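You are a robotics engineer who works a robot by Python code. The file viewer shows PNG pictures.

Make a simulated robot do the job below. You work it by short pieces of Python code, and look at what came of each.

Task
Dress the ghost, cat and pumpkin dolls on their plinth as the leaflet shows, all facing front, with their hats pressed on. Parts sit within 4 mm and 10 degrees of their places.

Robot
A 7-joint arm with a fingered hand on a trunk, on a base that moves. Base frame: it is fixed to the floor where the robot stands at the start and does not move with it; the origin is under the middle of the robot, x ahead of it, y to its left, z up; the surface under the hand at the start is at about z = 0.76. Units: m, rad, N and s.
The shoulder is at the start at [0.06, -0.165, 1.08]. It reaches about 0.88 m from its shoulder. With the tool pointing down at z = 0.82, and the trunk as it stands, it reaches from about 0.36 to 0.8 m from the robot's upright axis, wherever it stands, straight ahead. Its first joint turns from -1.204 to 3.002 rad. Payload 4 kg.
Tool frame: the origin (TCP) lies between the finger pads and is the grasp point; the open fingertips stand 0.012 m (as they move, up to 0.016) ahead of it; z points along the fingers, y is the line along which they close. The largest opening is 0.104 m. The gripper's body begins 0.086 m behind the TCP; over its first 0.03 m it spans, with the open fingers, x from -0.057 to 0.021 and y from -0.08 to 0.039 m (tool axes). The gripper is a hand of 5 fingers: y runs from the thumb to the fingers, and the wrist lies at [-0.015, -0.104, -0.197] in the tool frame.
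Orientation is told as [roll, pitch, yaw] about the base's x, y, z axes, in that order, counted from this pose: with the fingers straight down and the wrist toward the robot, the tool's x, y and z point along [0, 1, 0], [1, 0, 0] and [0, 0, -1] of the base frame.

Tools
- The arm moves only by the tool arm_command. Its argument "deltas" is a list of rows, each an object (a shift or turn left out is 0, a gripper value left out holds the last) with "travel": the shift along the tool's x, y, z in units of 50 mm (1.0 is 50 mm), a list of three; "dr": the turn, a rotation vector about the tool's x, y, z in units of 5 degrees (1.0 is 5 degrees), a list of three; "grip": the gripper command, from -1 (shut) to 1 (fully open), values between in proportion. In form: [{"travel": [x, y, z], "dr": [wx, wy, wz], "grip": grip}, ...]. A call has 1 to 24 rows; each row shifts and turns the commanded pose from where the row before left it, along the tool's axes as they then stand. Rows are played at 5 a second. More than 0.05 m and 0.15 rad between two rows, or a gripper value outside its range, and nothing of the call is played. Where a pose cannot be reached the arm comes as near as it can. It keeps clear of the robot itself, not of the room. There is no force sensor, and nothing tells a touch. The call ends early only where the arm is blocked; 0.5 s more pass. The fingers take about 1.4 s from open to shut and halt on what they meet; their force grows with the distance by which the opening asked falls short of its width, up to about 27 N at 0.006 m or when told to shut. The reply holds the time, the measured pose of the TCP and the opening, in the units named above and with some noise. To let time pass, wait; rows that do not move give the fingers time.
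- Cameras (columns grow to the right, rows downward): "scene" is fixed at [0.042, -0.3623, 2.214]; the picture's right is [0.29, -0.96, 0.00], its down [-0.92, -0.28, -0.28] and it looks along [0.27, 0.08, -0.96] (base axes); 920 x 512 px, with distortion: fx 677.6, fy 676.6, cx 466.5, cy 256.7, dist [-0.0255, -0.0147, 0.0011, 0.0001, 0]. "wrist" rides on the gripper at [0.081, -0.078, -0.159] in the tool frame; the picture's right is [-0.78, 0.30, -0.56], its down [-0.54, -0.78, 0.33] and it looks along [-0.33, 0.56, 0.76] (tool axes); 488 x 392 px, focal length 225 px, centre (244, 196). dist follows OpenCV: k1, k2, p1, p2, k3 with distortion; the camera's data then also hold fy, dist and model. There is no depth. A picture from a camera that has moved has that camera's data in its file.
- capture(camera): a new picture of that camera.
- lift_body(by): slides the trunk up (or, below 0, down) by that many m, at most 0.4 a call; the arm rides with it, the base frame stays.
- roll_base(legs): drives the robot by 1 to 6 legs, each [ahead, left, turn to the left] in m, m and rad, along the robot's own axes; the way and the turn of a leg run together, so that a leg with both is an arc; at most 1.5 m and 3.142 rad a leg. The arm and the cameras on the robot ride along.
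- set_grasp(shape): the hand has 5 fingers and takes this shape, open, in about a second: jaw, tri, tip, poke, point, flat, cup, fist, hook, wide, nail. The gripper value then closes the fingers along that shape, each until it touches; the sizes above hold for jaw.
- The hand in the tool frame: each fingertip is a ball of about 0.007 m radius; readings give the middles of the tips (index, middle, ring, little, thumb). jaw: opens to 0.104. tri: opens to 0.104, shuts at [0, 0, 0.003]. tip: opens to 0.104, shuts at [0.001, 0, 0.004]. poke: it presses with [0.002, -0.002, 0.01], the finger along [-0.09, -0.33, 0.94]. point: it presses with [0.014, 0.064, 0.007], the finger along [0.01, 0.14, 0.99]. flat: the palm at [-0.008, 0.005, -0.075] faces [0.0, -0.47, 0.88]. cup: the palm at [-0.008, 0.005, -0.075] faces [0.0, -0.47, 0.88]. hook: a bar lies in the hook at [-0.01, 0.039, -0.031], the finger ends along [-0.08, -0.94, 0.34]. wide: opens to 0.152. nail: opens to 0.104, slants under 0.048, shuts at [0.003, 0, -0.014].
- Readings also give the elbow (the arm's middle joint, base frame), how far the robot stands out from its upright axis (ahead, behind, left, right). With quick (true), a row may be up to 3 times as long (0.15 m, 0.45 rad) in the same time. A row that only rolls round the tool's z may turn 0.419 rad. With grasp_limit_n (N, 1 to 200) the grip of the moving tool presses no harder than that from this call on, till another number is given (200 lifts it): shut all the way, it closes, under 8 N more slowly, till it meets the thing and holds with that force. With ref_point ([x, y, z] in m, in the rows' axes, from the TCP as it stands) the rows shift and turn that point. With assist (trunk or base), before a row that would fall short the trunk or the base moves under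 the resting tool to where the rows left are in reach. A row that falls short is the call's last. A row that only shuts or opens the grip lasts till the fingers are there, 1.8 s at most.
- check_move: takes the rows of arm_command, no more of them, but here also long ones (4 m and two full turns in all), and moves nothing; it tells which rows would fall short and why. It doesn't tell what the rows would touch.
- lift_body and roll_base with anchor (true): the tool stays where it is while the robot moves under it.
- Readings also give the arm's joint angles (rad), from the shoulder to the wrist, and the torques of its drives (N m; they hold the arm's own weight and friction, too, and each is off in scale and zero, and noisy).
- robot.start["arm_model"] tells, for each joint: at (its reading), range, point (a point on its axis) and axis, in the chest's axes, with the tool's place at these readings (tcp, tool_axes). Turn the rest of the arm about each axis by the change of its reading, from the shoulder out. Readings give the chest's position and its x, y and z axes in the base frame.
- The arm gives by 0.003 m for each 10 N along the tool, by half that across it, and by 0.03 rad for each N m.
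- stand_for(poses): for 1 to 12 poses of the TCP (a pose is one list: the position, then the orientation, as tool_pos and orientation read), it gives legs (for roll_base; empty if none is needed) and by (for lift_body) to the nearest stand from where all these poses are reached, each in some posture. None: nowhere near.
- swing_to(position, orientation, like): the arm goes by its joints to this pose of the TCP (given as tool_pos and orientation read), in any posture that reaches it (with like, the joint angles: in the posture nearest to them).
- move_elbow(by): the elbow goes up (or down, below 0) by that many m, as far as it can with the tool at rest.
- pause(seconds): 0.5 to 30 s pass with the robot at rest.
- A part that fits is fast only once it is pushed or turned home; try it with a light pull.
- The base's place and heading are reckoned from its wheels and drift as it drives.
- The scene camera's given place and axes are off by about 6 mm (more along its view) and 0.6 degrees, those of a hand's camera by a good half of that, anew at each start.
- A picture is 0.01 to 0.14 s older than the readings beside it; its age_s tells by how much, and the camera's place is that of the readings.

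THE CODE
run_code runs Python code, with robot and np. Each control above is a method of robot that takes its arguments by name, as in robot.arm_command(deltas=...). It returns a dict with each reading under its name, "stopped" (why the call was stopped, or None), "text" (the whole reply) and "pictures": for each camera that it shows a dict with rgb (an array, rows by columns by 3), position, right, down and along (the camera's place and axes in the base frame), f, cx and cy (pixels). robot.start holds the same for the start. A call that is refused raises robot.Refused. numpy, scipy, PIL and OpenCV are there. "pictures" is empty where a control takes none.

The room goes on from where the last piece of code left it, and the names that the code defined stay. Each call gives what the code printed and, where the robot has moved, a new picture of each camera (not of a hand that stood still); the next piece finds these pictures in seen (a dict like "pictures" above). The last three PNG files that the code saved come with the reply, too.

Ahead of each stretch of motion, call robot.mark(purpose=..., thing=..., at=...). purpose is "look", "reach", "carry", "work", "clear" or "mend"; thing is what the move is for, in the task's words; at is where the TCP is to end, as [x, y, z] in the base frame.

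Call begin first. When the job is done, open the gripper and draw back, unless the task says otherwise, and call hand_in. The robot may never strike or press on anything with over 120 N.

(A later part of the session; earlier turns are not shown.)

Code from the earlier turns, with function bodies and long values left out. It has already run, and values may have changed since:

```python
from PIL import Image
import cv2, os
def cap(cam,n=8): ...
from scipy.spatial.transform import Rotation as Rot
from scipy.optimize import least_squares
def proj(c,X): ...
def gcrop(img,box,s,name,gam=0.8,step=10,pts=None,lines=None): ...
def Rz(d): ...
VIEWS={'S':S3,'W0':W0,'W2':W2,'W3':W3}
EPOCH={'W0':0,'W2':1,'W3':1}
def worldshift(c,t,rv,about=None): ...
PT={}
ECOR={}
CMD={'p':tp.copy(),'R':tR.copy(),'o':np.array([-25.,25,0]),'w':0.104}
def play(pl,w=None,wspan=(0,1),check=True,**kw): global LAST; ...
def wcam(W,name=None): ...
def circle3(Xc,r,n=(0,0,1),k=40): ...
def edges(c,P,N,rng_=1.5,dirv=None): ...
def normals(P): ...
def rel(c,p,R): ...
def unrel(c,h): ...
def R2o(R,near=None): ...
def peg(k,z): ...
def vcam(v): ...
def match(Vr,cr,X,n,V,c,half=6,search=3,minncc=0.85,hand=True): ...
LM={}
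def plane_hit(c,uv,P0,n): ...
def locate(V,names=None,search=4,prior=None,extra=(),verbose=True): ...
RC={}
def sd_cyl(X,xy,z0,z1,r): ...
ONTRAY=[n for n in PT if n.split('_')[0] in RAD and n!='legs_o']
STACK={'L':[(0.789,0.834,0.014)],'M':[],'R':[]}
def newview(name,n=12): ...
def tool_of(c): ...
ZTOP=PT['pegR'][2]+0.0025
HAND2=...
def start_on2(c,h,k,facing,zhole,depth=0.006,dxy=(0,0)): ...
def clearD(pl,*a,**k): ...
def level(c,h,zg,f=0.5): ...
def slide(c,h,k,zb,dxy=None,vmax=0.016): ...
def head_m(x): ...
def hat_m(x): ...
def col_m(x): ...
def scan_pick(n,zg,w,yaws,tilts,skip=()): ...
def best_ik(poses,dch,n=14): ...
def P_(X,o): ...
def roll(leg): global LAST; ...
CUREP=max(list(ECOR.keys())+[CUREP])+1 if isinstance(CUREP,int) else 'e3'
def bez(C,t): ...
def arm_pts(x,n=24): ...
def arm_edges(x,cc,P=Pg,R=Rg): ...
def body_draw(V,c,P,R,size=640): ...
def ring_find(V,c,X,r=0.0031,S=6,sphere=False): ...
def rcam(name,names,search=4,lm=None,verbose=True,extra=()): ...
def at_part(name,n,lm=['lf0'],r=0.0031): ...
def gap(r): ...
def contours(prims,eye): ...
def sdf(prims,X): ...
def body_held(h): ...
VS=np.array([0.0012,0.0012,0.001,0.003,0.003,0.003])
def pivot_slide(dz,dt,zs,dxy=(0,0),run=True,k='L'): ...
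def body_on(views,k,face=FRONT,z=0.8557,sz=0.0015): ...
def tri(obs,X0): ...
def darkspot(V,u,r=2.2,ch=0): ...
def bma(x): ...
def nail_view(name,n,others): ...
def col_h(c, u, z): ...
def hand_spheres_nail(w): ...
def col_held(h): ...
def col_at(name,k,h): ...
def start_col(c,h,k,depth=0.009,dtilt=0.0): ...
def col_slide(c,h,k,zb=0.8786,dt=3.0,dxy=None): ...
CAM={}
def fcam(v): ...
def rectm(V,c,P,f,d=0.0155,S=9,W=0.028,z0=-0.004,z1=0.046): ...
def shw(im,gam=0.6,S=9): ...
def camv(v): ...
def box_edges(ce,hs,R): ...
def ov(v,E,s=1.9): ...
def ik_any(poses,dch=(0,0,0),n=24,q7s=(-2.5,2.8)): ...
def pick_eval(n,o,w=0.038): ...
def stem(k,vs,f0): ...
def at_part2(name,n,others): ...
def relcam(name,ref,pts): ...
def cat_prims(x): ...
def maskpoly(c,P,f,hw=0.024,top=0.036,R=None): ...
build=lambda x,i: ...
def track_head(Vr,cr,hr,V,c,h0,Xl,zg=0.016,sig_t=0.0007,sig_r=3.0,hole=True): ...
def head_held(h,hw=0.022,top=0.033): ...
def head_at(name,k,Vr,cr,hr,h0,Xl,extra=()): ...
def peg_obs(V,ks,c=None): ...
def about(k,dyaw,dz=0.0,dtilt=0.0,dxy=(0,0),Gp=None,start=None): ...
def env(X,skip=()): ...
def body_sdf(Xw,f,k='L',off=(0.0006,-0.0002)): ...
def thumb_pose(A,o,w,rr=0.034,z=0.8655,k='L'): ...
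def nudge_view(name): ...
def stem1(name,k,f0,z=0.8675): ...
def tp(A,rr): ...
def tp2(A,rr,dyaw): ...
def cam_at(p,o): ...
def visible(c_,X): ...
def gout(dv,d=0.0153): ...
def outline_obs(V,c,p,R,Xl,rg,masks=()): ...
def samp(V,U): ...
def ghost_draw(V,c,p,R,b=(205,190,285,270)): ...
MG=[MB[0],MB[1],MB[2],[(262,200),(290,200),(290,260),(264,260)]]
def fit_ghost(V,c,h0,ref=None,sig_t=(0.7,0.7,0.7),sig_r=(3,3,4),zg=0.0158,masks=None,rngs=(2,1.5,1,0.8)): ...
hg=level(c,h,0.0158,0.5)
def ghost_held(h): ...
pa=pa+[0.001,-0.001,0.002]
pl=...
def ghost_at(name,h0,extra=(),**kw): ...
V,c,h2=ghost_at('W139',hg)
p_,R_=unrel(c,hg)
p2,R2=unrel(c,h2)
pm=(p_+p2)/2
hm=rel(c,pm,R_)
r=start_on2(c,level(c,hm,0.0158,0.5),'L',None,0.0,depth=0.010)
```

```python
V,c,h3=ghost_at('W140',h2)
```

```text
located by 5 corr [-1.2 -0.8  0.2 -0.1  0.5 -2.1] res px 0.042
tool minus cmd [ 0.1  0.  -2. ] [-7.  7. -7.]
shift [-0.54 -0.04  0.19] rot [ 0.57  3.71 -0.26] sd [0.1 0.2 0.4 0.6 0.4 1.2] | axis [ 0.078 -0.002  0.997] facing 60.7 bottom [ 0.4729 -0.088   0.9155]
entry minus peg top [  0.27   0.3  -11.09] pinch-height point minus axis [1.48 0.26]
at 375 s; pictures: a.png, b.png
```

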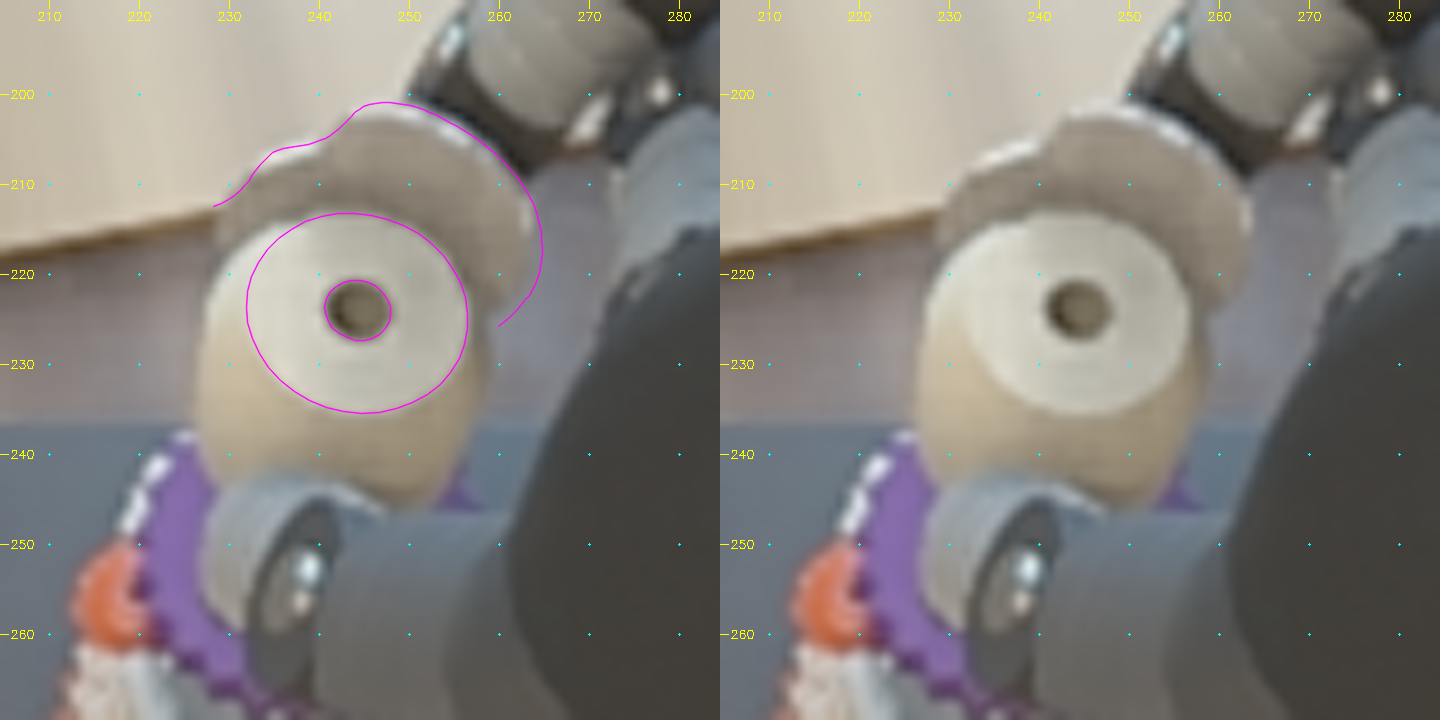

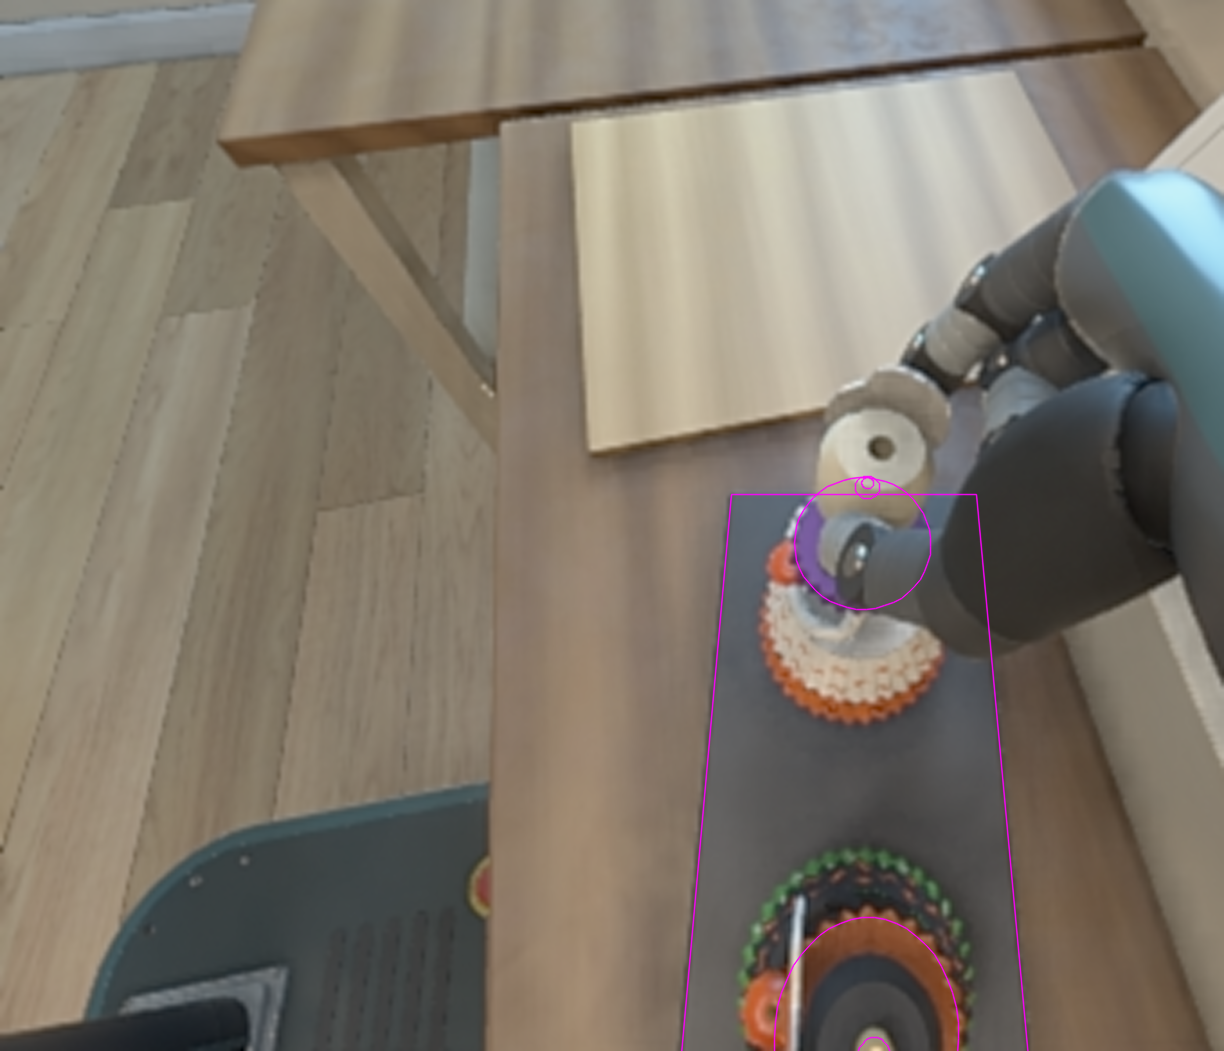

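```python
Gp=np.array([0.0002,0.0,0.0040]); s0=(CMD['p'].copy(),CMD['o'].copy())
pl=[about('L',0,-0.0015,0,(-0.0012,-0.0002),Gp,s0)]
N=9
for t in np.linspace(0,1,N+1)[1:]:
    te=t*t*(3-2*t)*0.35+0.65*t
    pl.append(about('L',52*te,-0.003,-15*te,(-0.0016,-0.0002),Gp,s0))
clearD(pl,0.026,thr=0.035,tips=False)
r=play(pl); print(gap(r),r['width'])
```

```text
clearance mm: [(23, 'pegL', 'curl', 8)]
t 377.1 stopped None pos [ 0.4753 -0.0847  0.9296] err mm [ 2.2  2.6 -3.2] rot err mrad [ -8.   6. -10.] w 0.0287 
  q [1.29, 0.176, -1.527, 1.285, 1.99, -1.311, -0.892] elbow [0.4228, -0.4238, 1.1487] tq [22.99, -0.81, 7.53, 3.04, 0.88, 0.48, 0.03] tips [-0.0001, 0.0203, 0.0037] [0.0001, -0.0192, 0.0024] trunk [-0.737, 0.173]
0.0255 0.0287
at 377 s; pictures: scene, wrist
```

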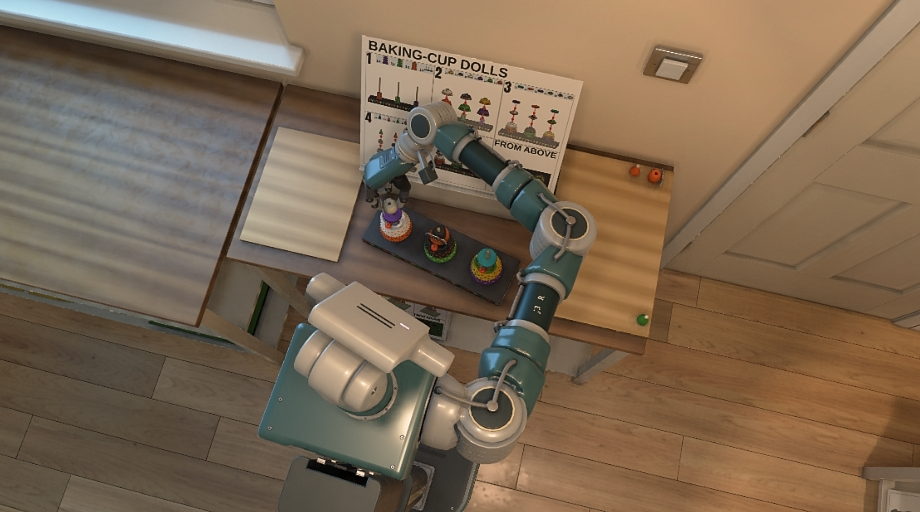

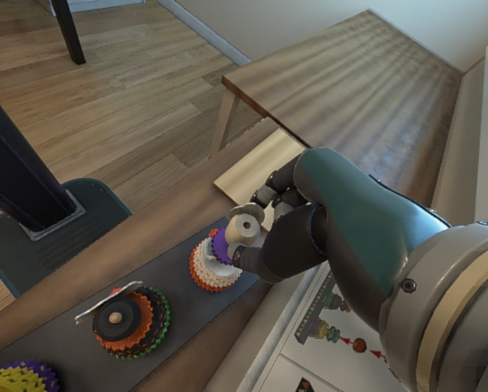

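```python
c_=vcam('W140'); R0=unrel(CAM['W140'],h3)[1]
V0=cap('wrist',2); c0=wcam(V0); c0=worldshift(c0,[ECOR[2][0],ECOR[2][1],0],[0,0,ECOR[2][2]],about=[0,-.1,0]); pt,Rt=tool_of(c0)
ax=np.array([0,0,1.]); hinit=rel(c0,pt+Rt@Gp-0.0152*ax,Rz(CMD['o'][0]+1))
V,c,h4=ghost_at('W141',hinit,sig_r=(4,4,4),sig_t=(0.7,0.7,0.5))
```

```text
too few landmarks 2
tool minus cmd [ 0.9  1.1 -3.2] [-9.  8. -8.]
shift [-0.03 -0.03  0.66] rot [-1.3  -1.29 -6.32] sd [0.1 0.3 0.5 0.5 0.4 1.3] | axis [-0.021  0.024  0.999] facing 108.8 bottom [ 0.473  -0.0873  0.9113]
entry minus peg top [  0.45   1.01 -15.29] pinch-height point minus axis [0.12 1.38]
at 377 s; pictures: a.png, b.png
```

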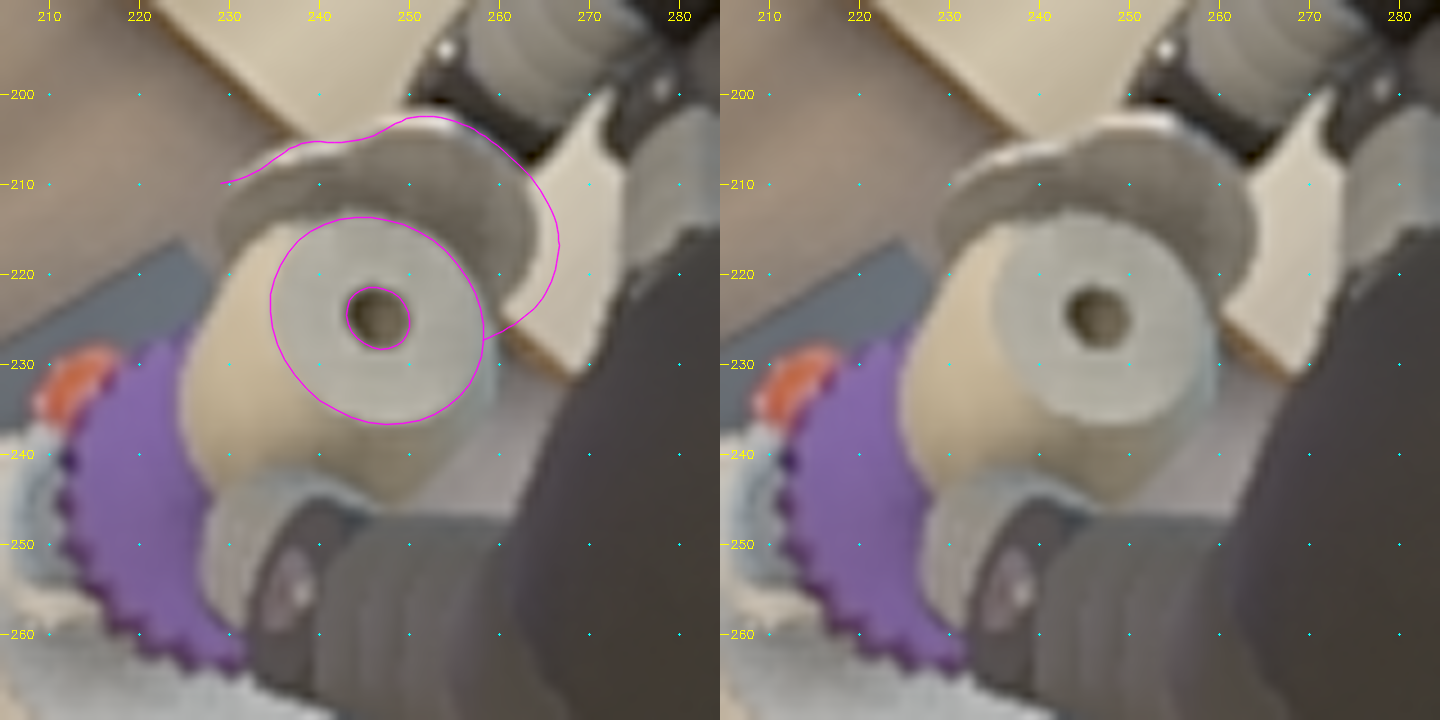

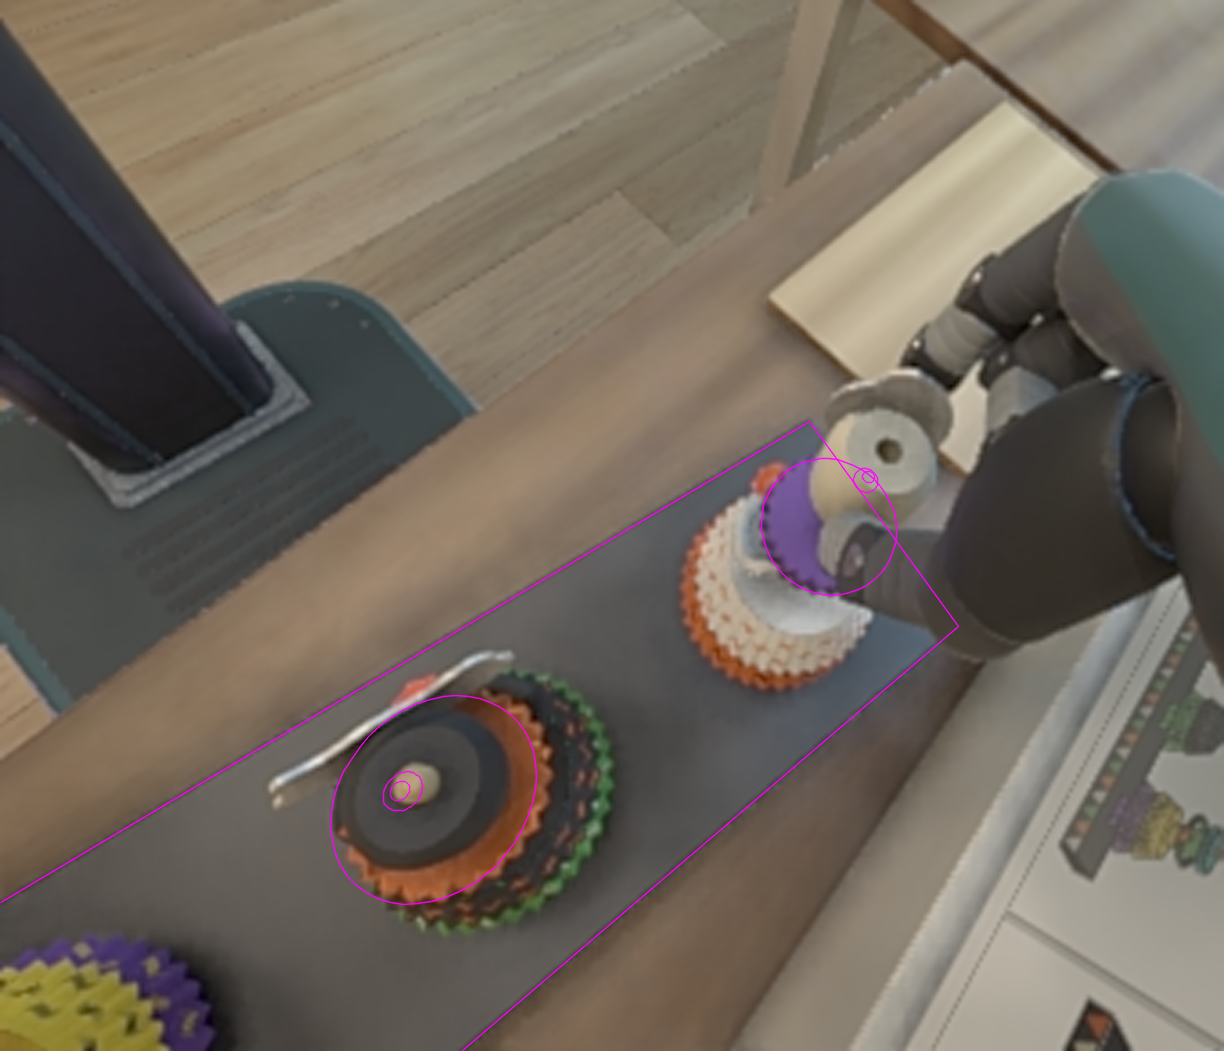

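```python
def locate2(name,tips='M',masks=None,lm=True):
    V=VIEWS[name]; c0=vcam(name); x=np.zeros(6); masks=[HAND2] if masks is None else masks
    C=[PT[n] for n in ('plFL','plFR','plBR','plBL')]; segs=[np.linspace(C[i],C[(i+1)%4],60)[2:-2] for i in range(4)]
    for rg in (3.0,1.5,1.0):
        c=worldshift(c0,x[:3]*1e-3,x[3:]*1e-3); Xs=[];Es=[];Ns=[];Ws=[]
        for S_ in segs:
            S_=S_[((S_-c['position'])@c['along'])>0.05]
            if len(S_)<3: continue
            P=proj(c,S_); N=normals(P); E,st=edges(V,P,N,rg); v=(P[:,0]>4)&(P[:,0]<484)&(P[:,1]>4)&(P[:,1]<388)
            for m in masks: v&=np.array([cv2.pointPolygonTest(np.array(m,np.float32),(float(a),float(b)),True)<-3 for a,b in P])
            dv=c['position']-S_; t=np.linspace(0.02,0.8,40); Y=S_[:,None]+t[None,:,None]*dv[:,None]
            for k in 'LMR': v&=np.min([sd_cyl(Y,PT['peg'+k],*s_) for s_ in STACK[k]+[(0.88,0.93,0.028)]],0).min(1)>0.003
            Xs.append(S_);Es.append(E);Ns.append(N);Ws.append(np.clip((st-3)/10,0,1)*v)
        Xs,Es,Ns,Ws=np.vstack(Xs),np.vstack(Es),np.vstack(Ns),np.concatenate(Ws)
        ex=[(PT['peg'+k],ring_find(V,c,PT['peg'+k],0.0031,rg+1),0.3) for k in tips if visible(c,PT['peg'+k])]
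        if lm:
            for nm in LM:
                rv,uv,n=LM[nm]; cr=RC.setdefault(rv,vcam(rv)); u=match(VIEWS[rv],cr,plane_hit(cr,uv,PT[nm],n),n,V,c,search=int(rg+1),minncc=0.88)
                if u is not None: ex.append((PT[nm],u,0.15))
        def f(y):
            cc=worldshift(c0,y[:3]*1e-3,y[3:]*1e-3); return np.concatenate([Ws*((proj(cc,Xs)-Es)*Ns).sum(1)/0.9]+[(proj(cc,P)-u)/s_ for P,u,s_ in ex]+[y*1e-3/VS])
        s=least_squares(f,x,loss='soft_l1'); x=s.x
    c=worldshift(c0,x[:3]*1e-3,x[3:]*1e-3); CAM[name]=c
    print('edge pts',int(Ws.sum()),'pts',len(ex),[(proj(c,P)-u).round(1).tolist() for P,u,_ in ex],'corr',x.round(1),'tool-cmd',((tool_of(c)[0]-CMD['p'])*1e3).round(1)); return c
def show_fix(V,c,b=(0,100,340,392),s=3.6):
    L=[proj(c,circle3(peg(k,z),r_,[0,0,1],k=49)) for k in 'LMR' for z,r_ in ((0.8867,0.0199),(ZTOP,0.0015),(0.9241,0.0031)) if (peg(k,z)-c['position'])@c['along']>0.05]+[proj(c,np.array([PT[n] for n in ('plFL','plFR','plBR','plBL','plFL')]))]
    return gcrop(V['rgbf'],b,s,None,gam=0.7,step=0,lines=L)
c=locate2('W141'); Image.fromarray(show_fix(V,c)).save('b.png')
p_,R_=unrel(c,h4); print((p_-peg('L',ZTOP))*1e3,(p_+R_[:,2]*0.0155-peg('L',0))*1e3)
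ims=[]
for df in (0,5,10):
    Rr=Rz(df)@R_; ims.append(ghost_draw(V,c,p_,Rr,b=(215,192,275,252))[:,:540]); print(df,np.degrees(np.arctan2(Rr[1,0],Rr[0,0])))
Image.fromarray(np.hstack(ims)).save('a.png'); pt,Rt=tool_of(c); print(R2o(Rt,114))
```

```text
edge pts 54 pts 3 [[-0.2, -0.0], [0.1, 0.1], [-0.1, -0.4]] corr [-1.  -1.7  0.  -0.8 -4.7 -0.9] tool-cmd [ 0.8 -0.7 -3.3]
[  0.4723  -0.8139 -15.3848] [  0.0711  -0.4327 926.6948]
0 108.71581228204762
5 113.71581228204761
10 118.71581228204762
[113.47    17.5536   0.7946]
at 377 s; pictures: b.png, a.png
```

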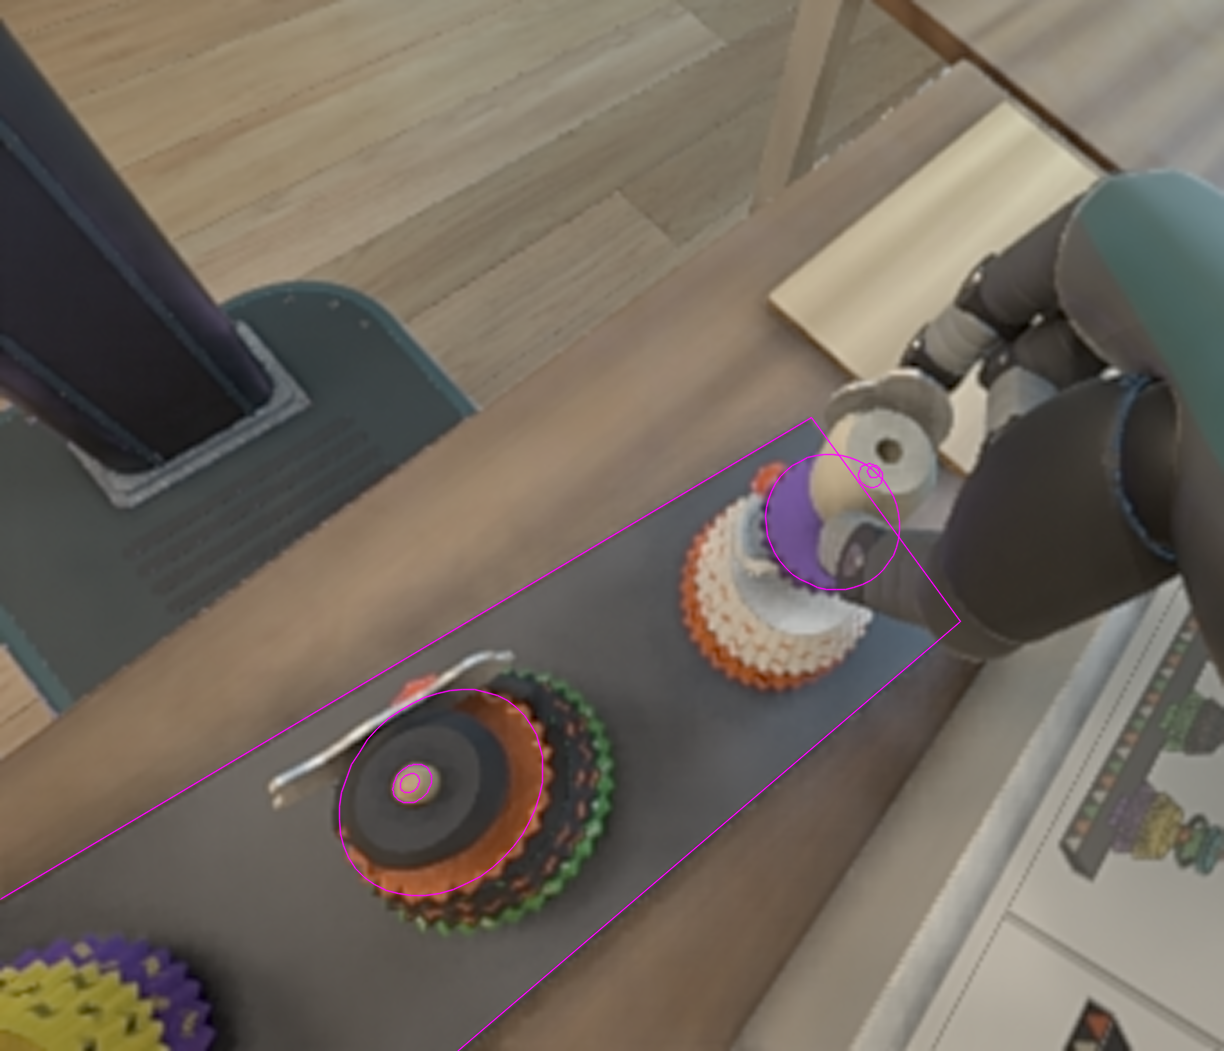

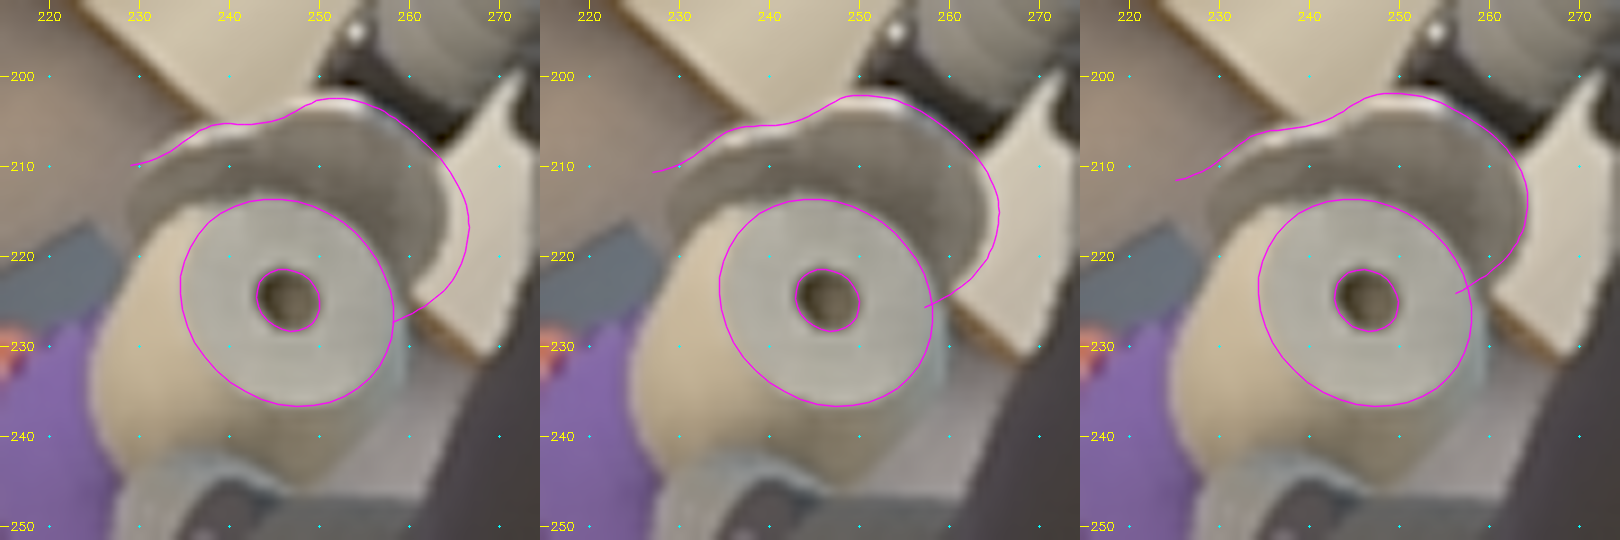

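```python
s0=(CMD['p'].copy(),CMD['o'].copy()); pl=[]; N=9
for t in np.linspace(0,1,N+1)[1:]:
    te=t*t*(3-2*t)*0.35+0.65*t
    pl.append(about('L',54.8*te,0.0005*te,-3.6*te,(-0.0003*te,0.0004+0.0004*te),Gp,s0))
clearD(pl,0.026,thr=0.04,tips=False); print(pl[-1])
r=play(pl); print(gap(r),r['width'])
```

```text
clearance mm: [(23, 'pegL', 'thumb', 4)]
(array([ 0.4718, -0.086 ,  0.9334]), array([168.9003,  13.5507,   0.3701]))
t 379.2 stopped None pos [ 0.4749 -0.0841  0.9314] err mm [ 3.1  1.9 -2. ] rot err mrad [-10.   5.  -2.] w 0.0288 
  q [1.342, -0.152, -1.607, 0.929, 1.957, -1.819, -1.737] elbow [0.4256, -0.311, 1.1695] tq [22.34, -2.18, 5.85, 1.48, 0.83, -0.34, -0.01] tips [0.0011, 0.0203, 0.0031] [0.0002, -0.0201, 0.0031] trunk [-0.737, 0.173]
0.0264 0.0288
at 379 s; pictures: scene, wrist
```

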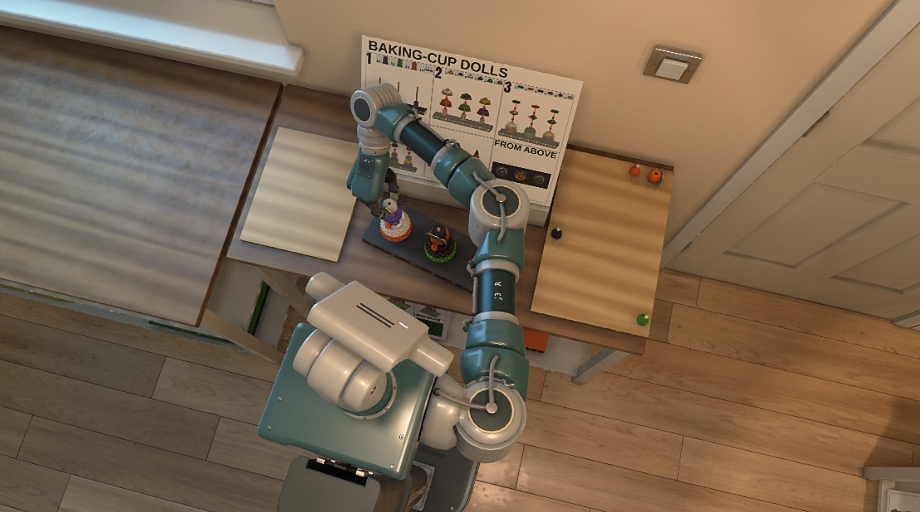

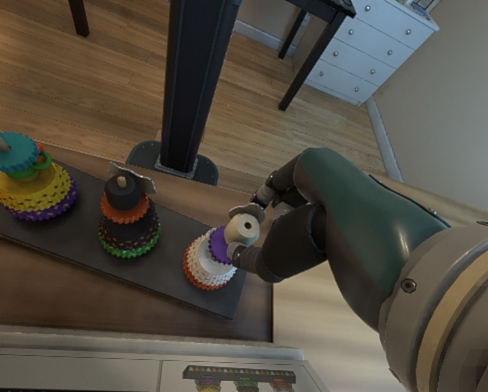

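```python
V=newview('W142'); c=locate2('W142'); Image.fromarray(show_fix(V,c,(0,60,380,392),3.2)).save('b.png')
pt,Rt=tool_of(c); ot=R2o(Rt,169); print('tool',ot,'pinch minus axis',((pt+Rt@Gp-peg('L',0))*1e3).round(2))
hinit=rel(c,pt+Rt@Gp-0.0148*ax,Rz(ot[0]+1.8))
h5=fit_ghost(V,c,hinit,sig_r=(3,3,0.01),sig_t=(0.7,0.7,0.5)); p_,R_=unrel(c,h5); print((p_-peg('L',ZTOP))*1e3,(p_+R_[:,2]*0.0155-peg('L',0))*1e3)
ims=[]
for df in (-4,0,4):
    Rr=Rz(df)@R_; ims.append(ghost_draw(V,c,p_,Rr,b=(215,192,275,252))[:,:540]); print(df,np.degrees(np.arctan2(Rr[1,0],Rr[0,0])))
Image.fromarray(np.hstack(ims)).save('a.png')
S=cap('scene',10); VIEWS['S142']=S; EPOCH['S142']=CUREP; Image.fromarray(gcrop(S['rgbf'],(355,175,465,275),9,None)).save('c.png')
```

```text
edge pts 85 pts 3 [[-0.2, 0.1], [0.0, -0.2], [-0.0, 0.1]] corr [-0.  -1.4 -2.   1.6 -0.9  0.1] tool-cmd [ 1.6 -0.5 -3.9]
tool [168.8468  14.0179   0.1248] pinch minus axis [  0.51   0.62 925.71]
shift [ 0.03 -0.41  0.22] rot [-0.39 -1.97 -0.  ] sd [0.2 0.1 0.4 0.3 0.4 0. ] | axis [-0.034  0.007  0.999] facing 170.6 bottom [ 0.4737 -0.0882  0.9111]
[  1.0831   0.11   -15.4507] [  0.5501   0.2162 926.6293]
-4 166.64792697665865
0 170.64792697665865
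4 174.64792697665865
at 379 s; pictures: b.png, a.png, c.png
```

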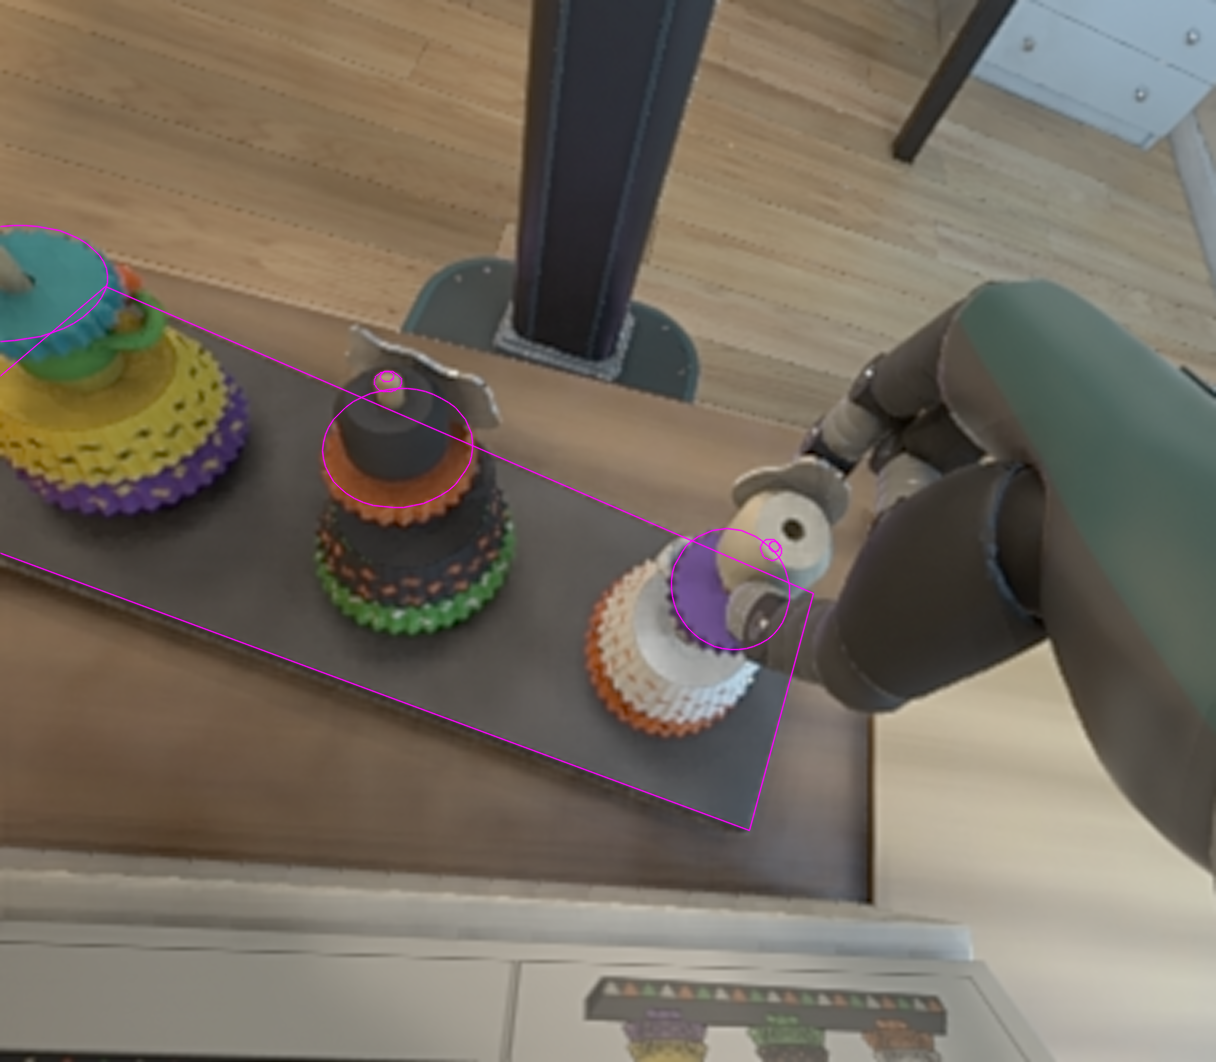

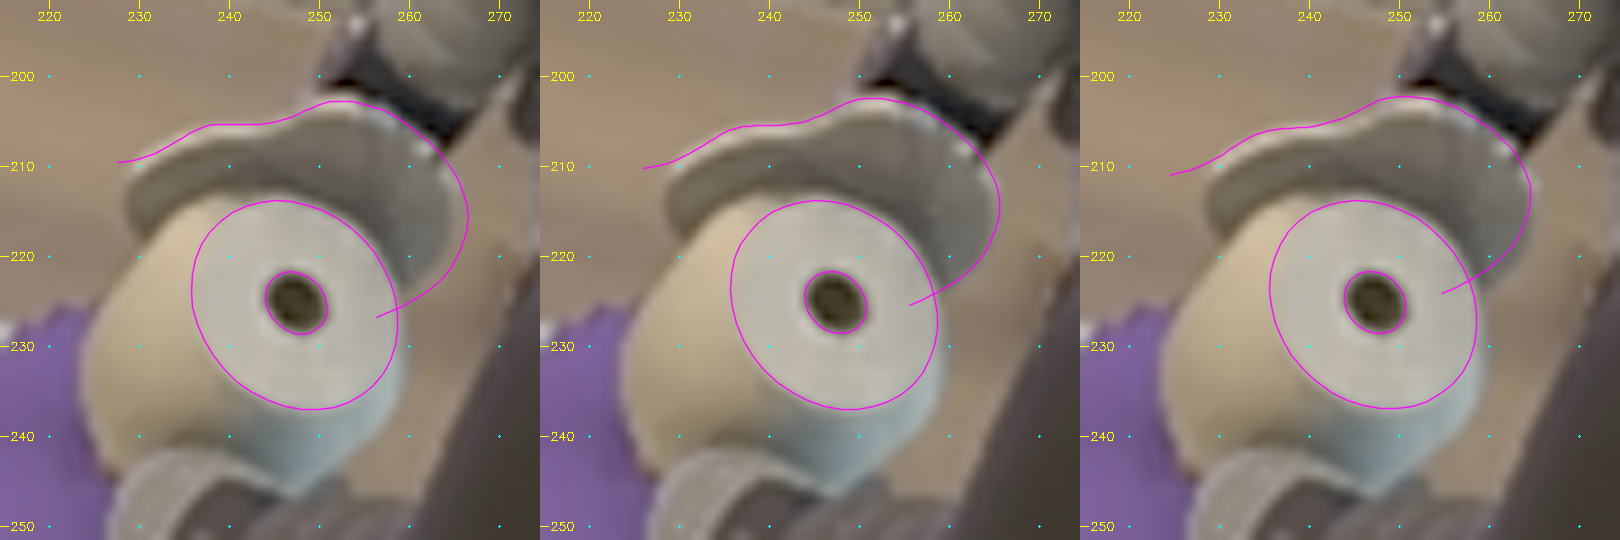

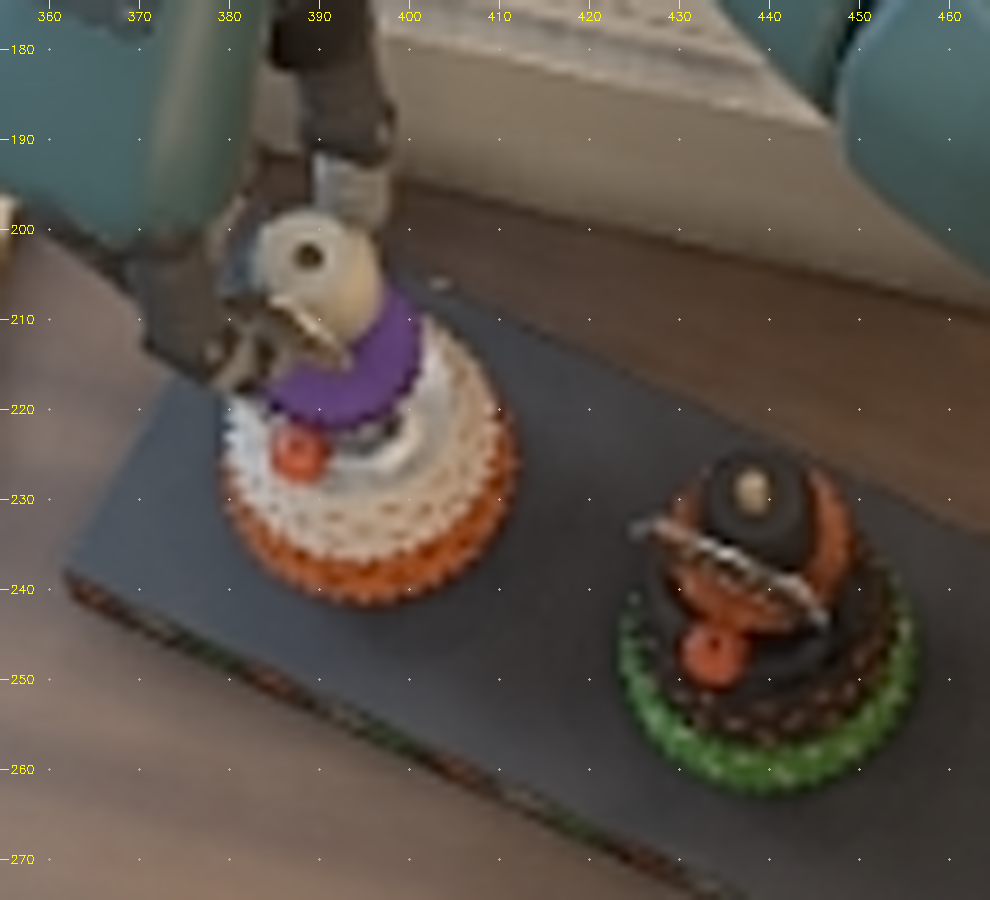

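```python
r=slide(c,h5,'L',0.8875,dxy=(-0.0005,-0.0003),vmax=0.010); print(gap(r),r['width'])
```

```text
clearance mm: [(8, 'pegL', 'curl', 16)]
down -0.0236
t 380.4 stopped None pos [ 0.4733 -0.0845  0.9081] err mm [ 2.   1.8 -1.7] rot err mrad [-10.   6.  -5.] w 0.0271 
  q [1.304, -0.162, -1.621, 0.899, 1.925, -1.798, -1.765] elbow [0.4191, -0.3123, 1.154] tq [21.63, -2.3, 5.54, 1.75, 0.79, -0.38, -0.04] tips [0.0011, 0.0203, 0.0031] [-0.0006, -0.0207, 0.0025] trunk [-0.737, 0.173]
0.027 0.0271
at 380 s; pictures: scene, wrist
```

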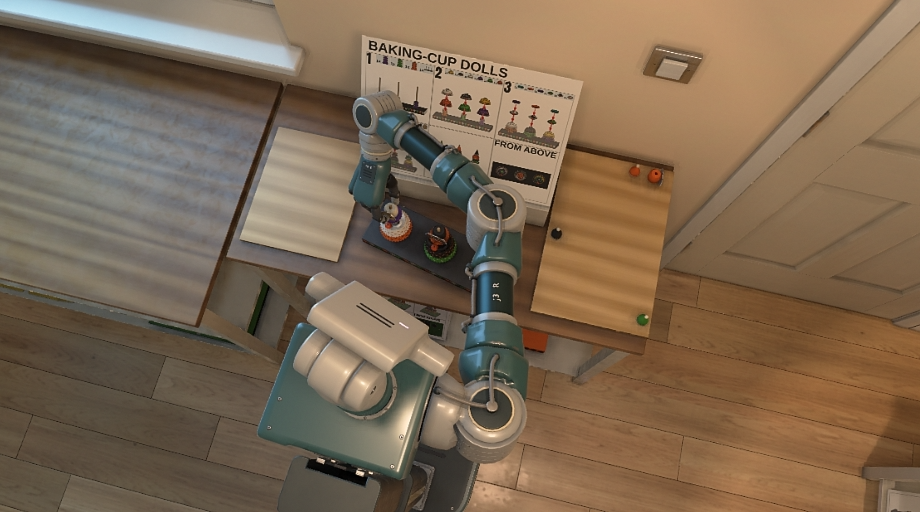

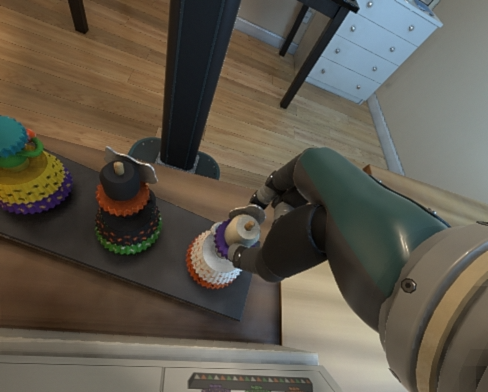

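```python
V=newview('W143'); c=locate2('W143'); pt,Rt=tool_of(c); print('pinch minus axis',((pt+Rt@Gp-peg('L',0))*1e3).round(2))
h6=fit_ghost(V,c,h5,sig_r=(3,3,0.01),sig_t=(0.7,0.7,0.5),masks=MG+[[(243,220),(255,212),(260,220),(249,230)]]); p_,R_=unrel(c,h6)
ims=[]
for df in (-4,0,4):
    Rr=Rz(df)@R_; ims.append(ghost_draw(V,c,p_,Rr,b=(215,192,275,252))[:,:540]); print(df,np.degrees(np.arctan2(Rr[1,0],Rr[0,0])))
Image.fromarray(np.hstack(ims)).save('a.png')
Image.fromarray(gcrop(V['rgbf'],(60,120,280,300),5,None,gam=0.7)).save('b.png')
```

```text
edge pts 79 pts 2 [[-0.2, 0.0], [-0.0, -0.0]] corr [ 0.8 -1.3 -0.1  2.3 -0.9  0.6] tool-cmd [ 1.1 -0.8 -3.4]
pinch minus axis [ -0.47  -0.03 902.56]
shift [1.38 0.05 1.44] rot [0.7  2.91 0.  ] sd [0.3 0.2 0.5 0.4 0.5 0. ] | axis [ 0.017 -0.003  1.   ] facing 170.5 bottom [ 0.4733 -0.0886  0.8894]
-4 166.53997698696654
0 170.53997698696654
4 174.53997698696654
at 380 s; pictures: a.png, b.png
```

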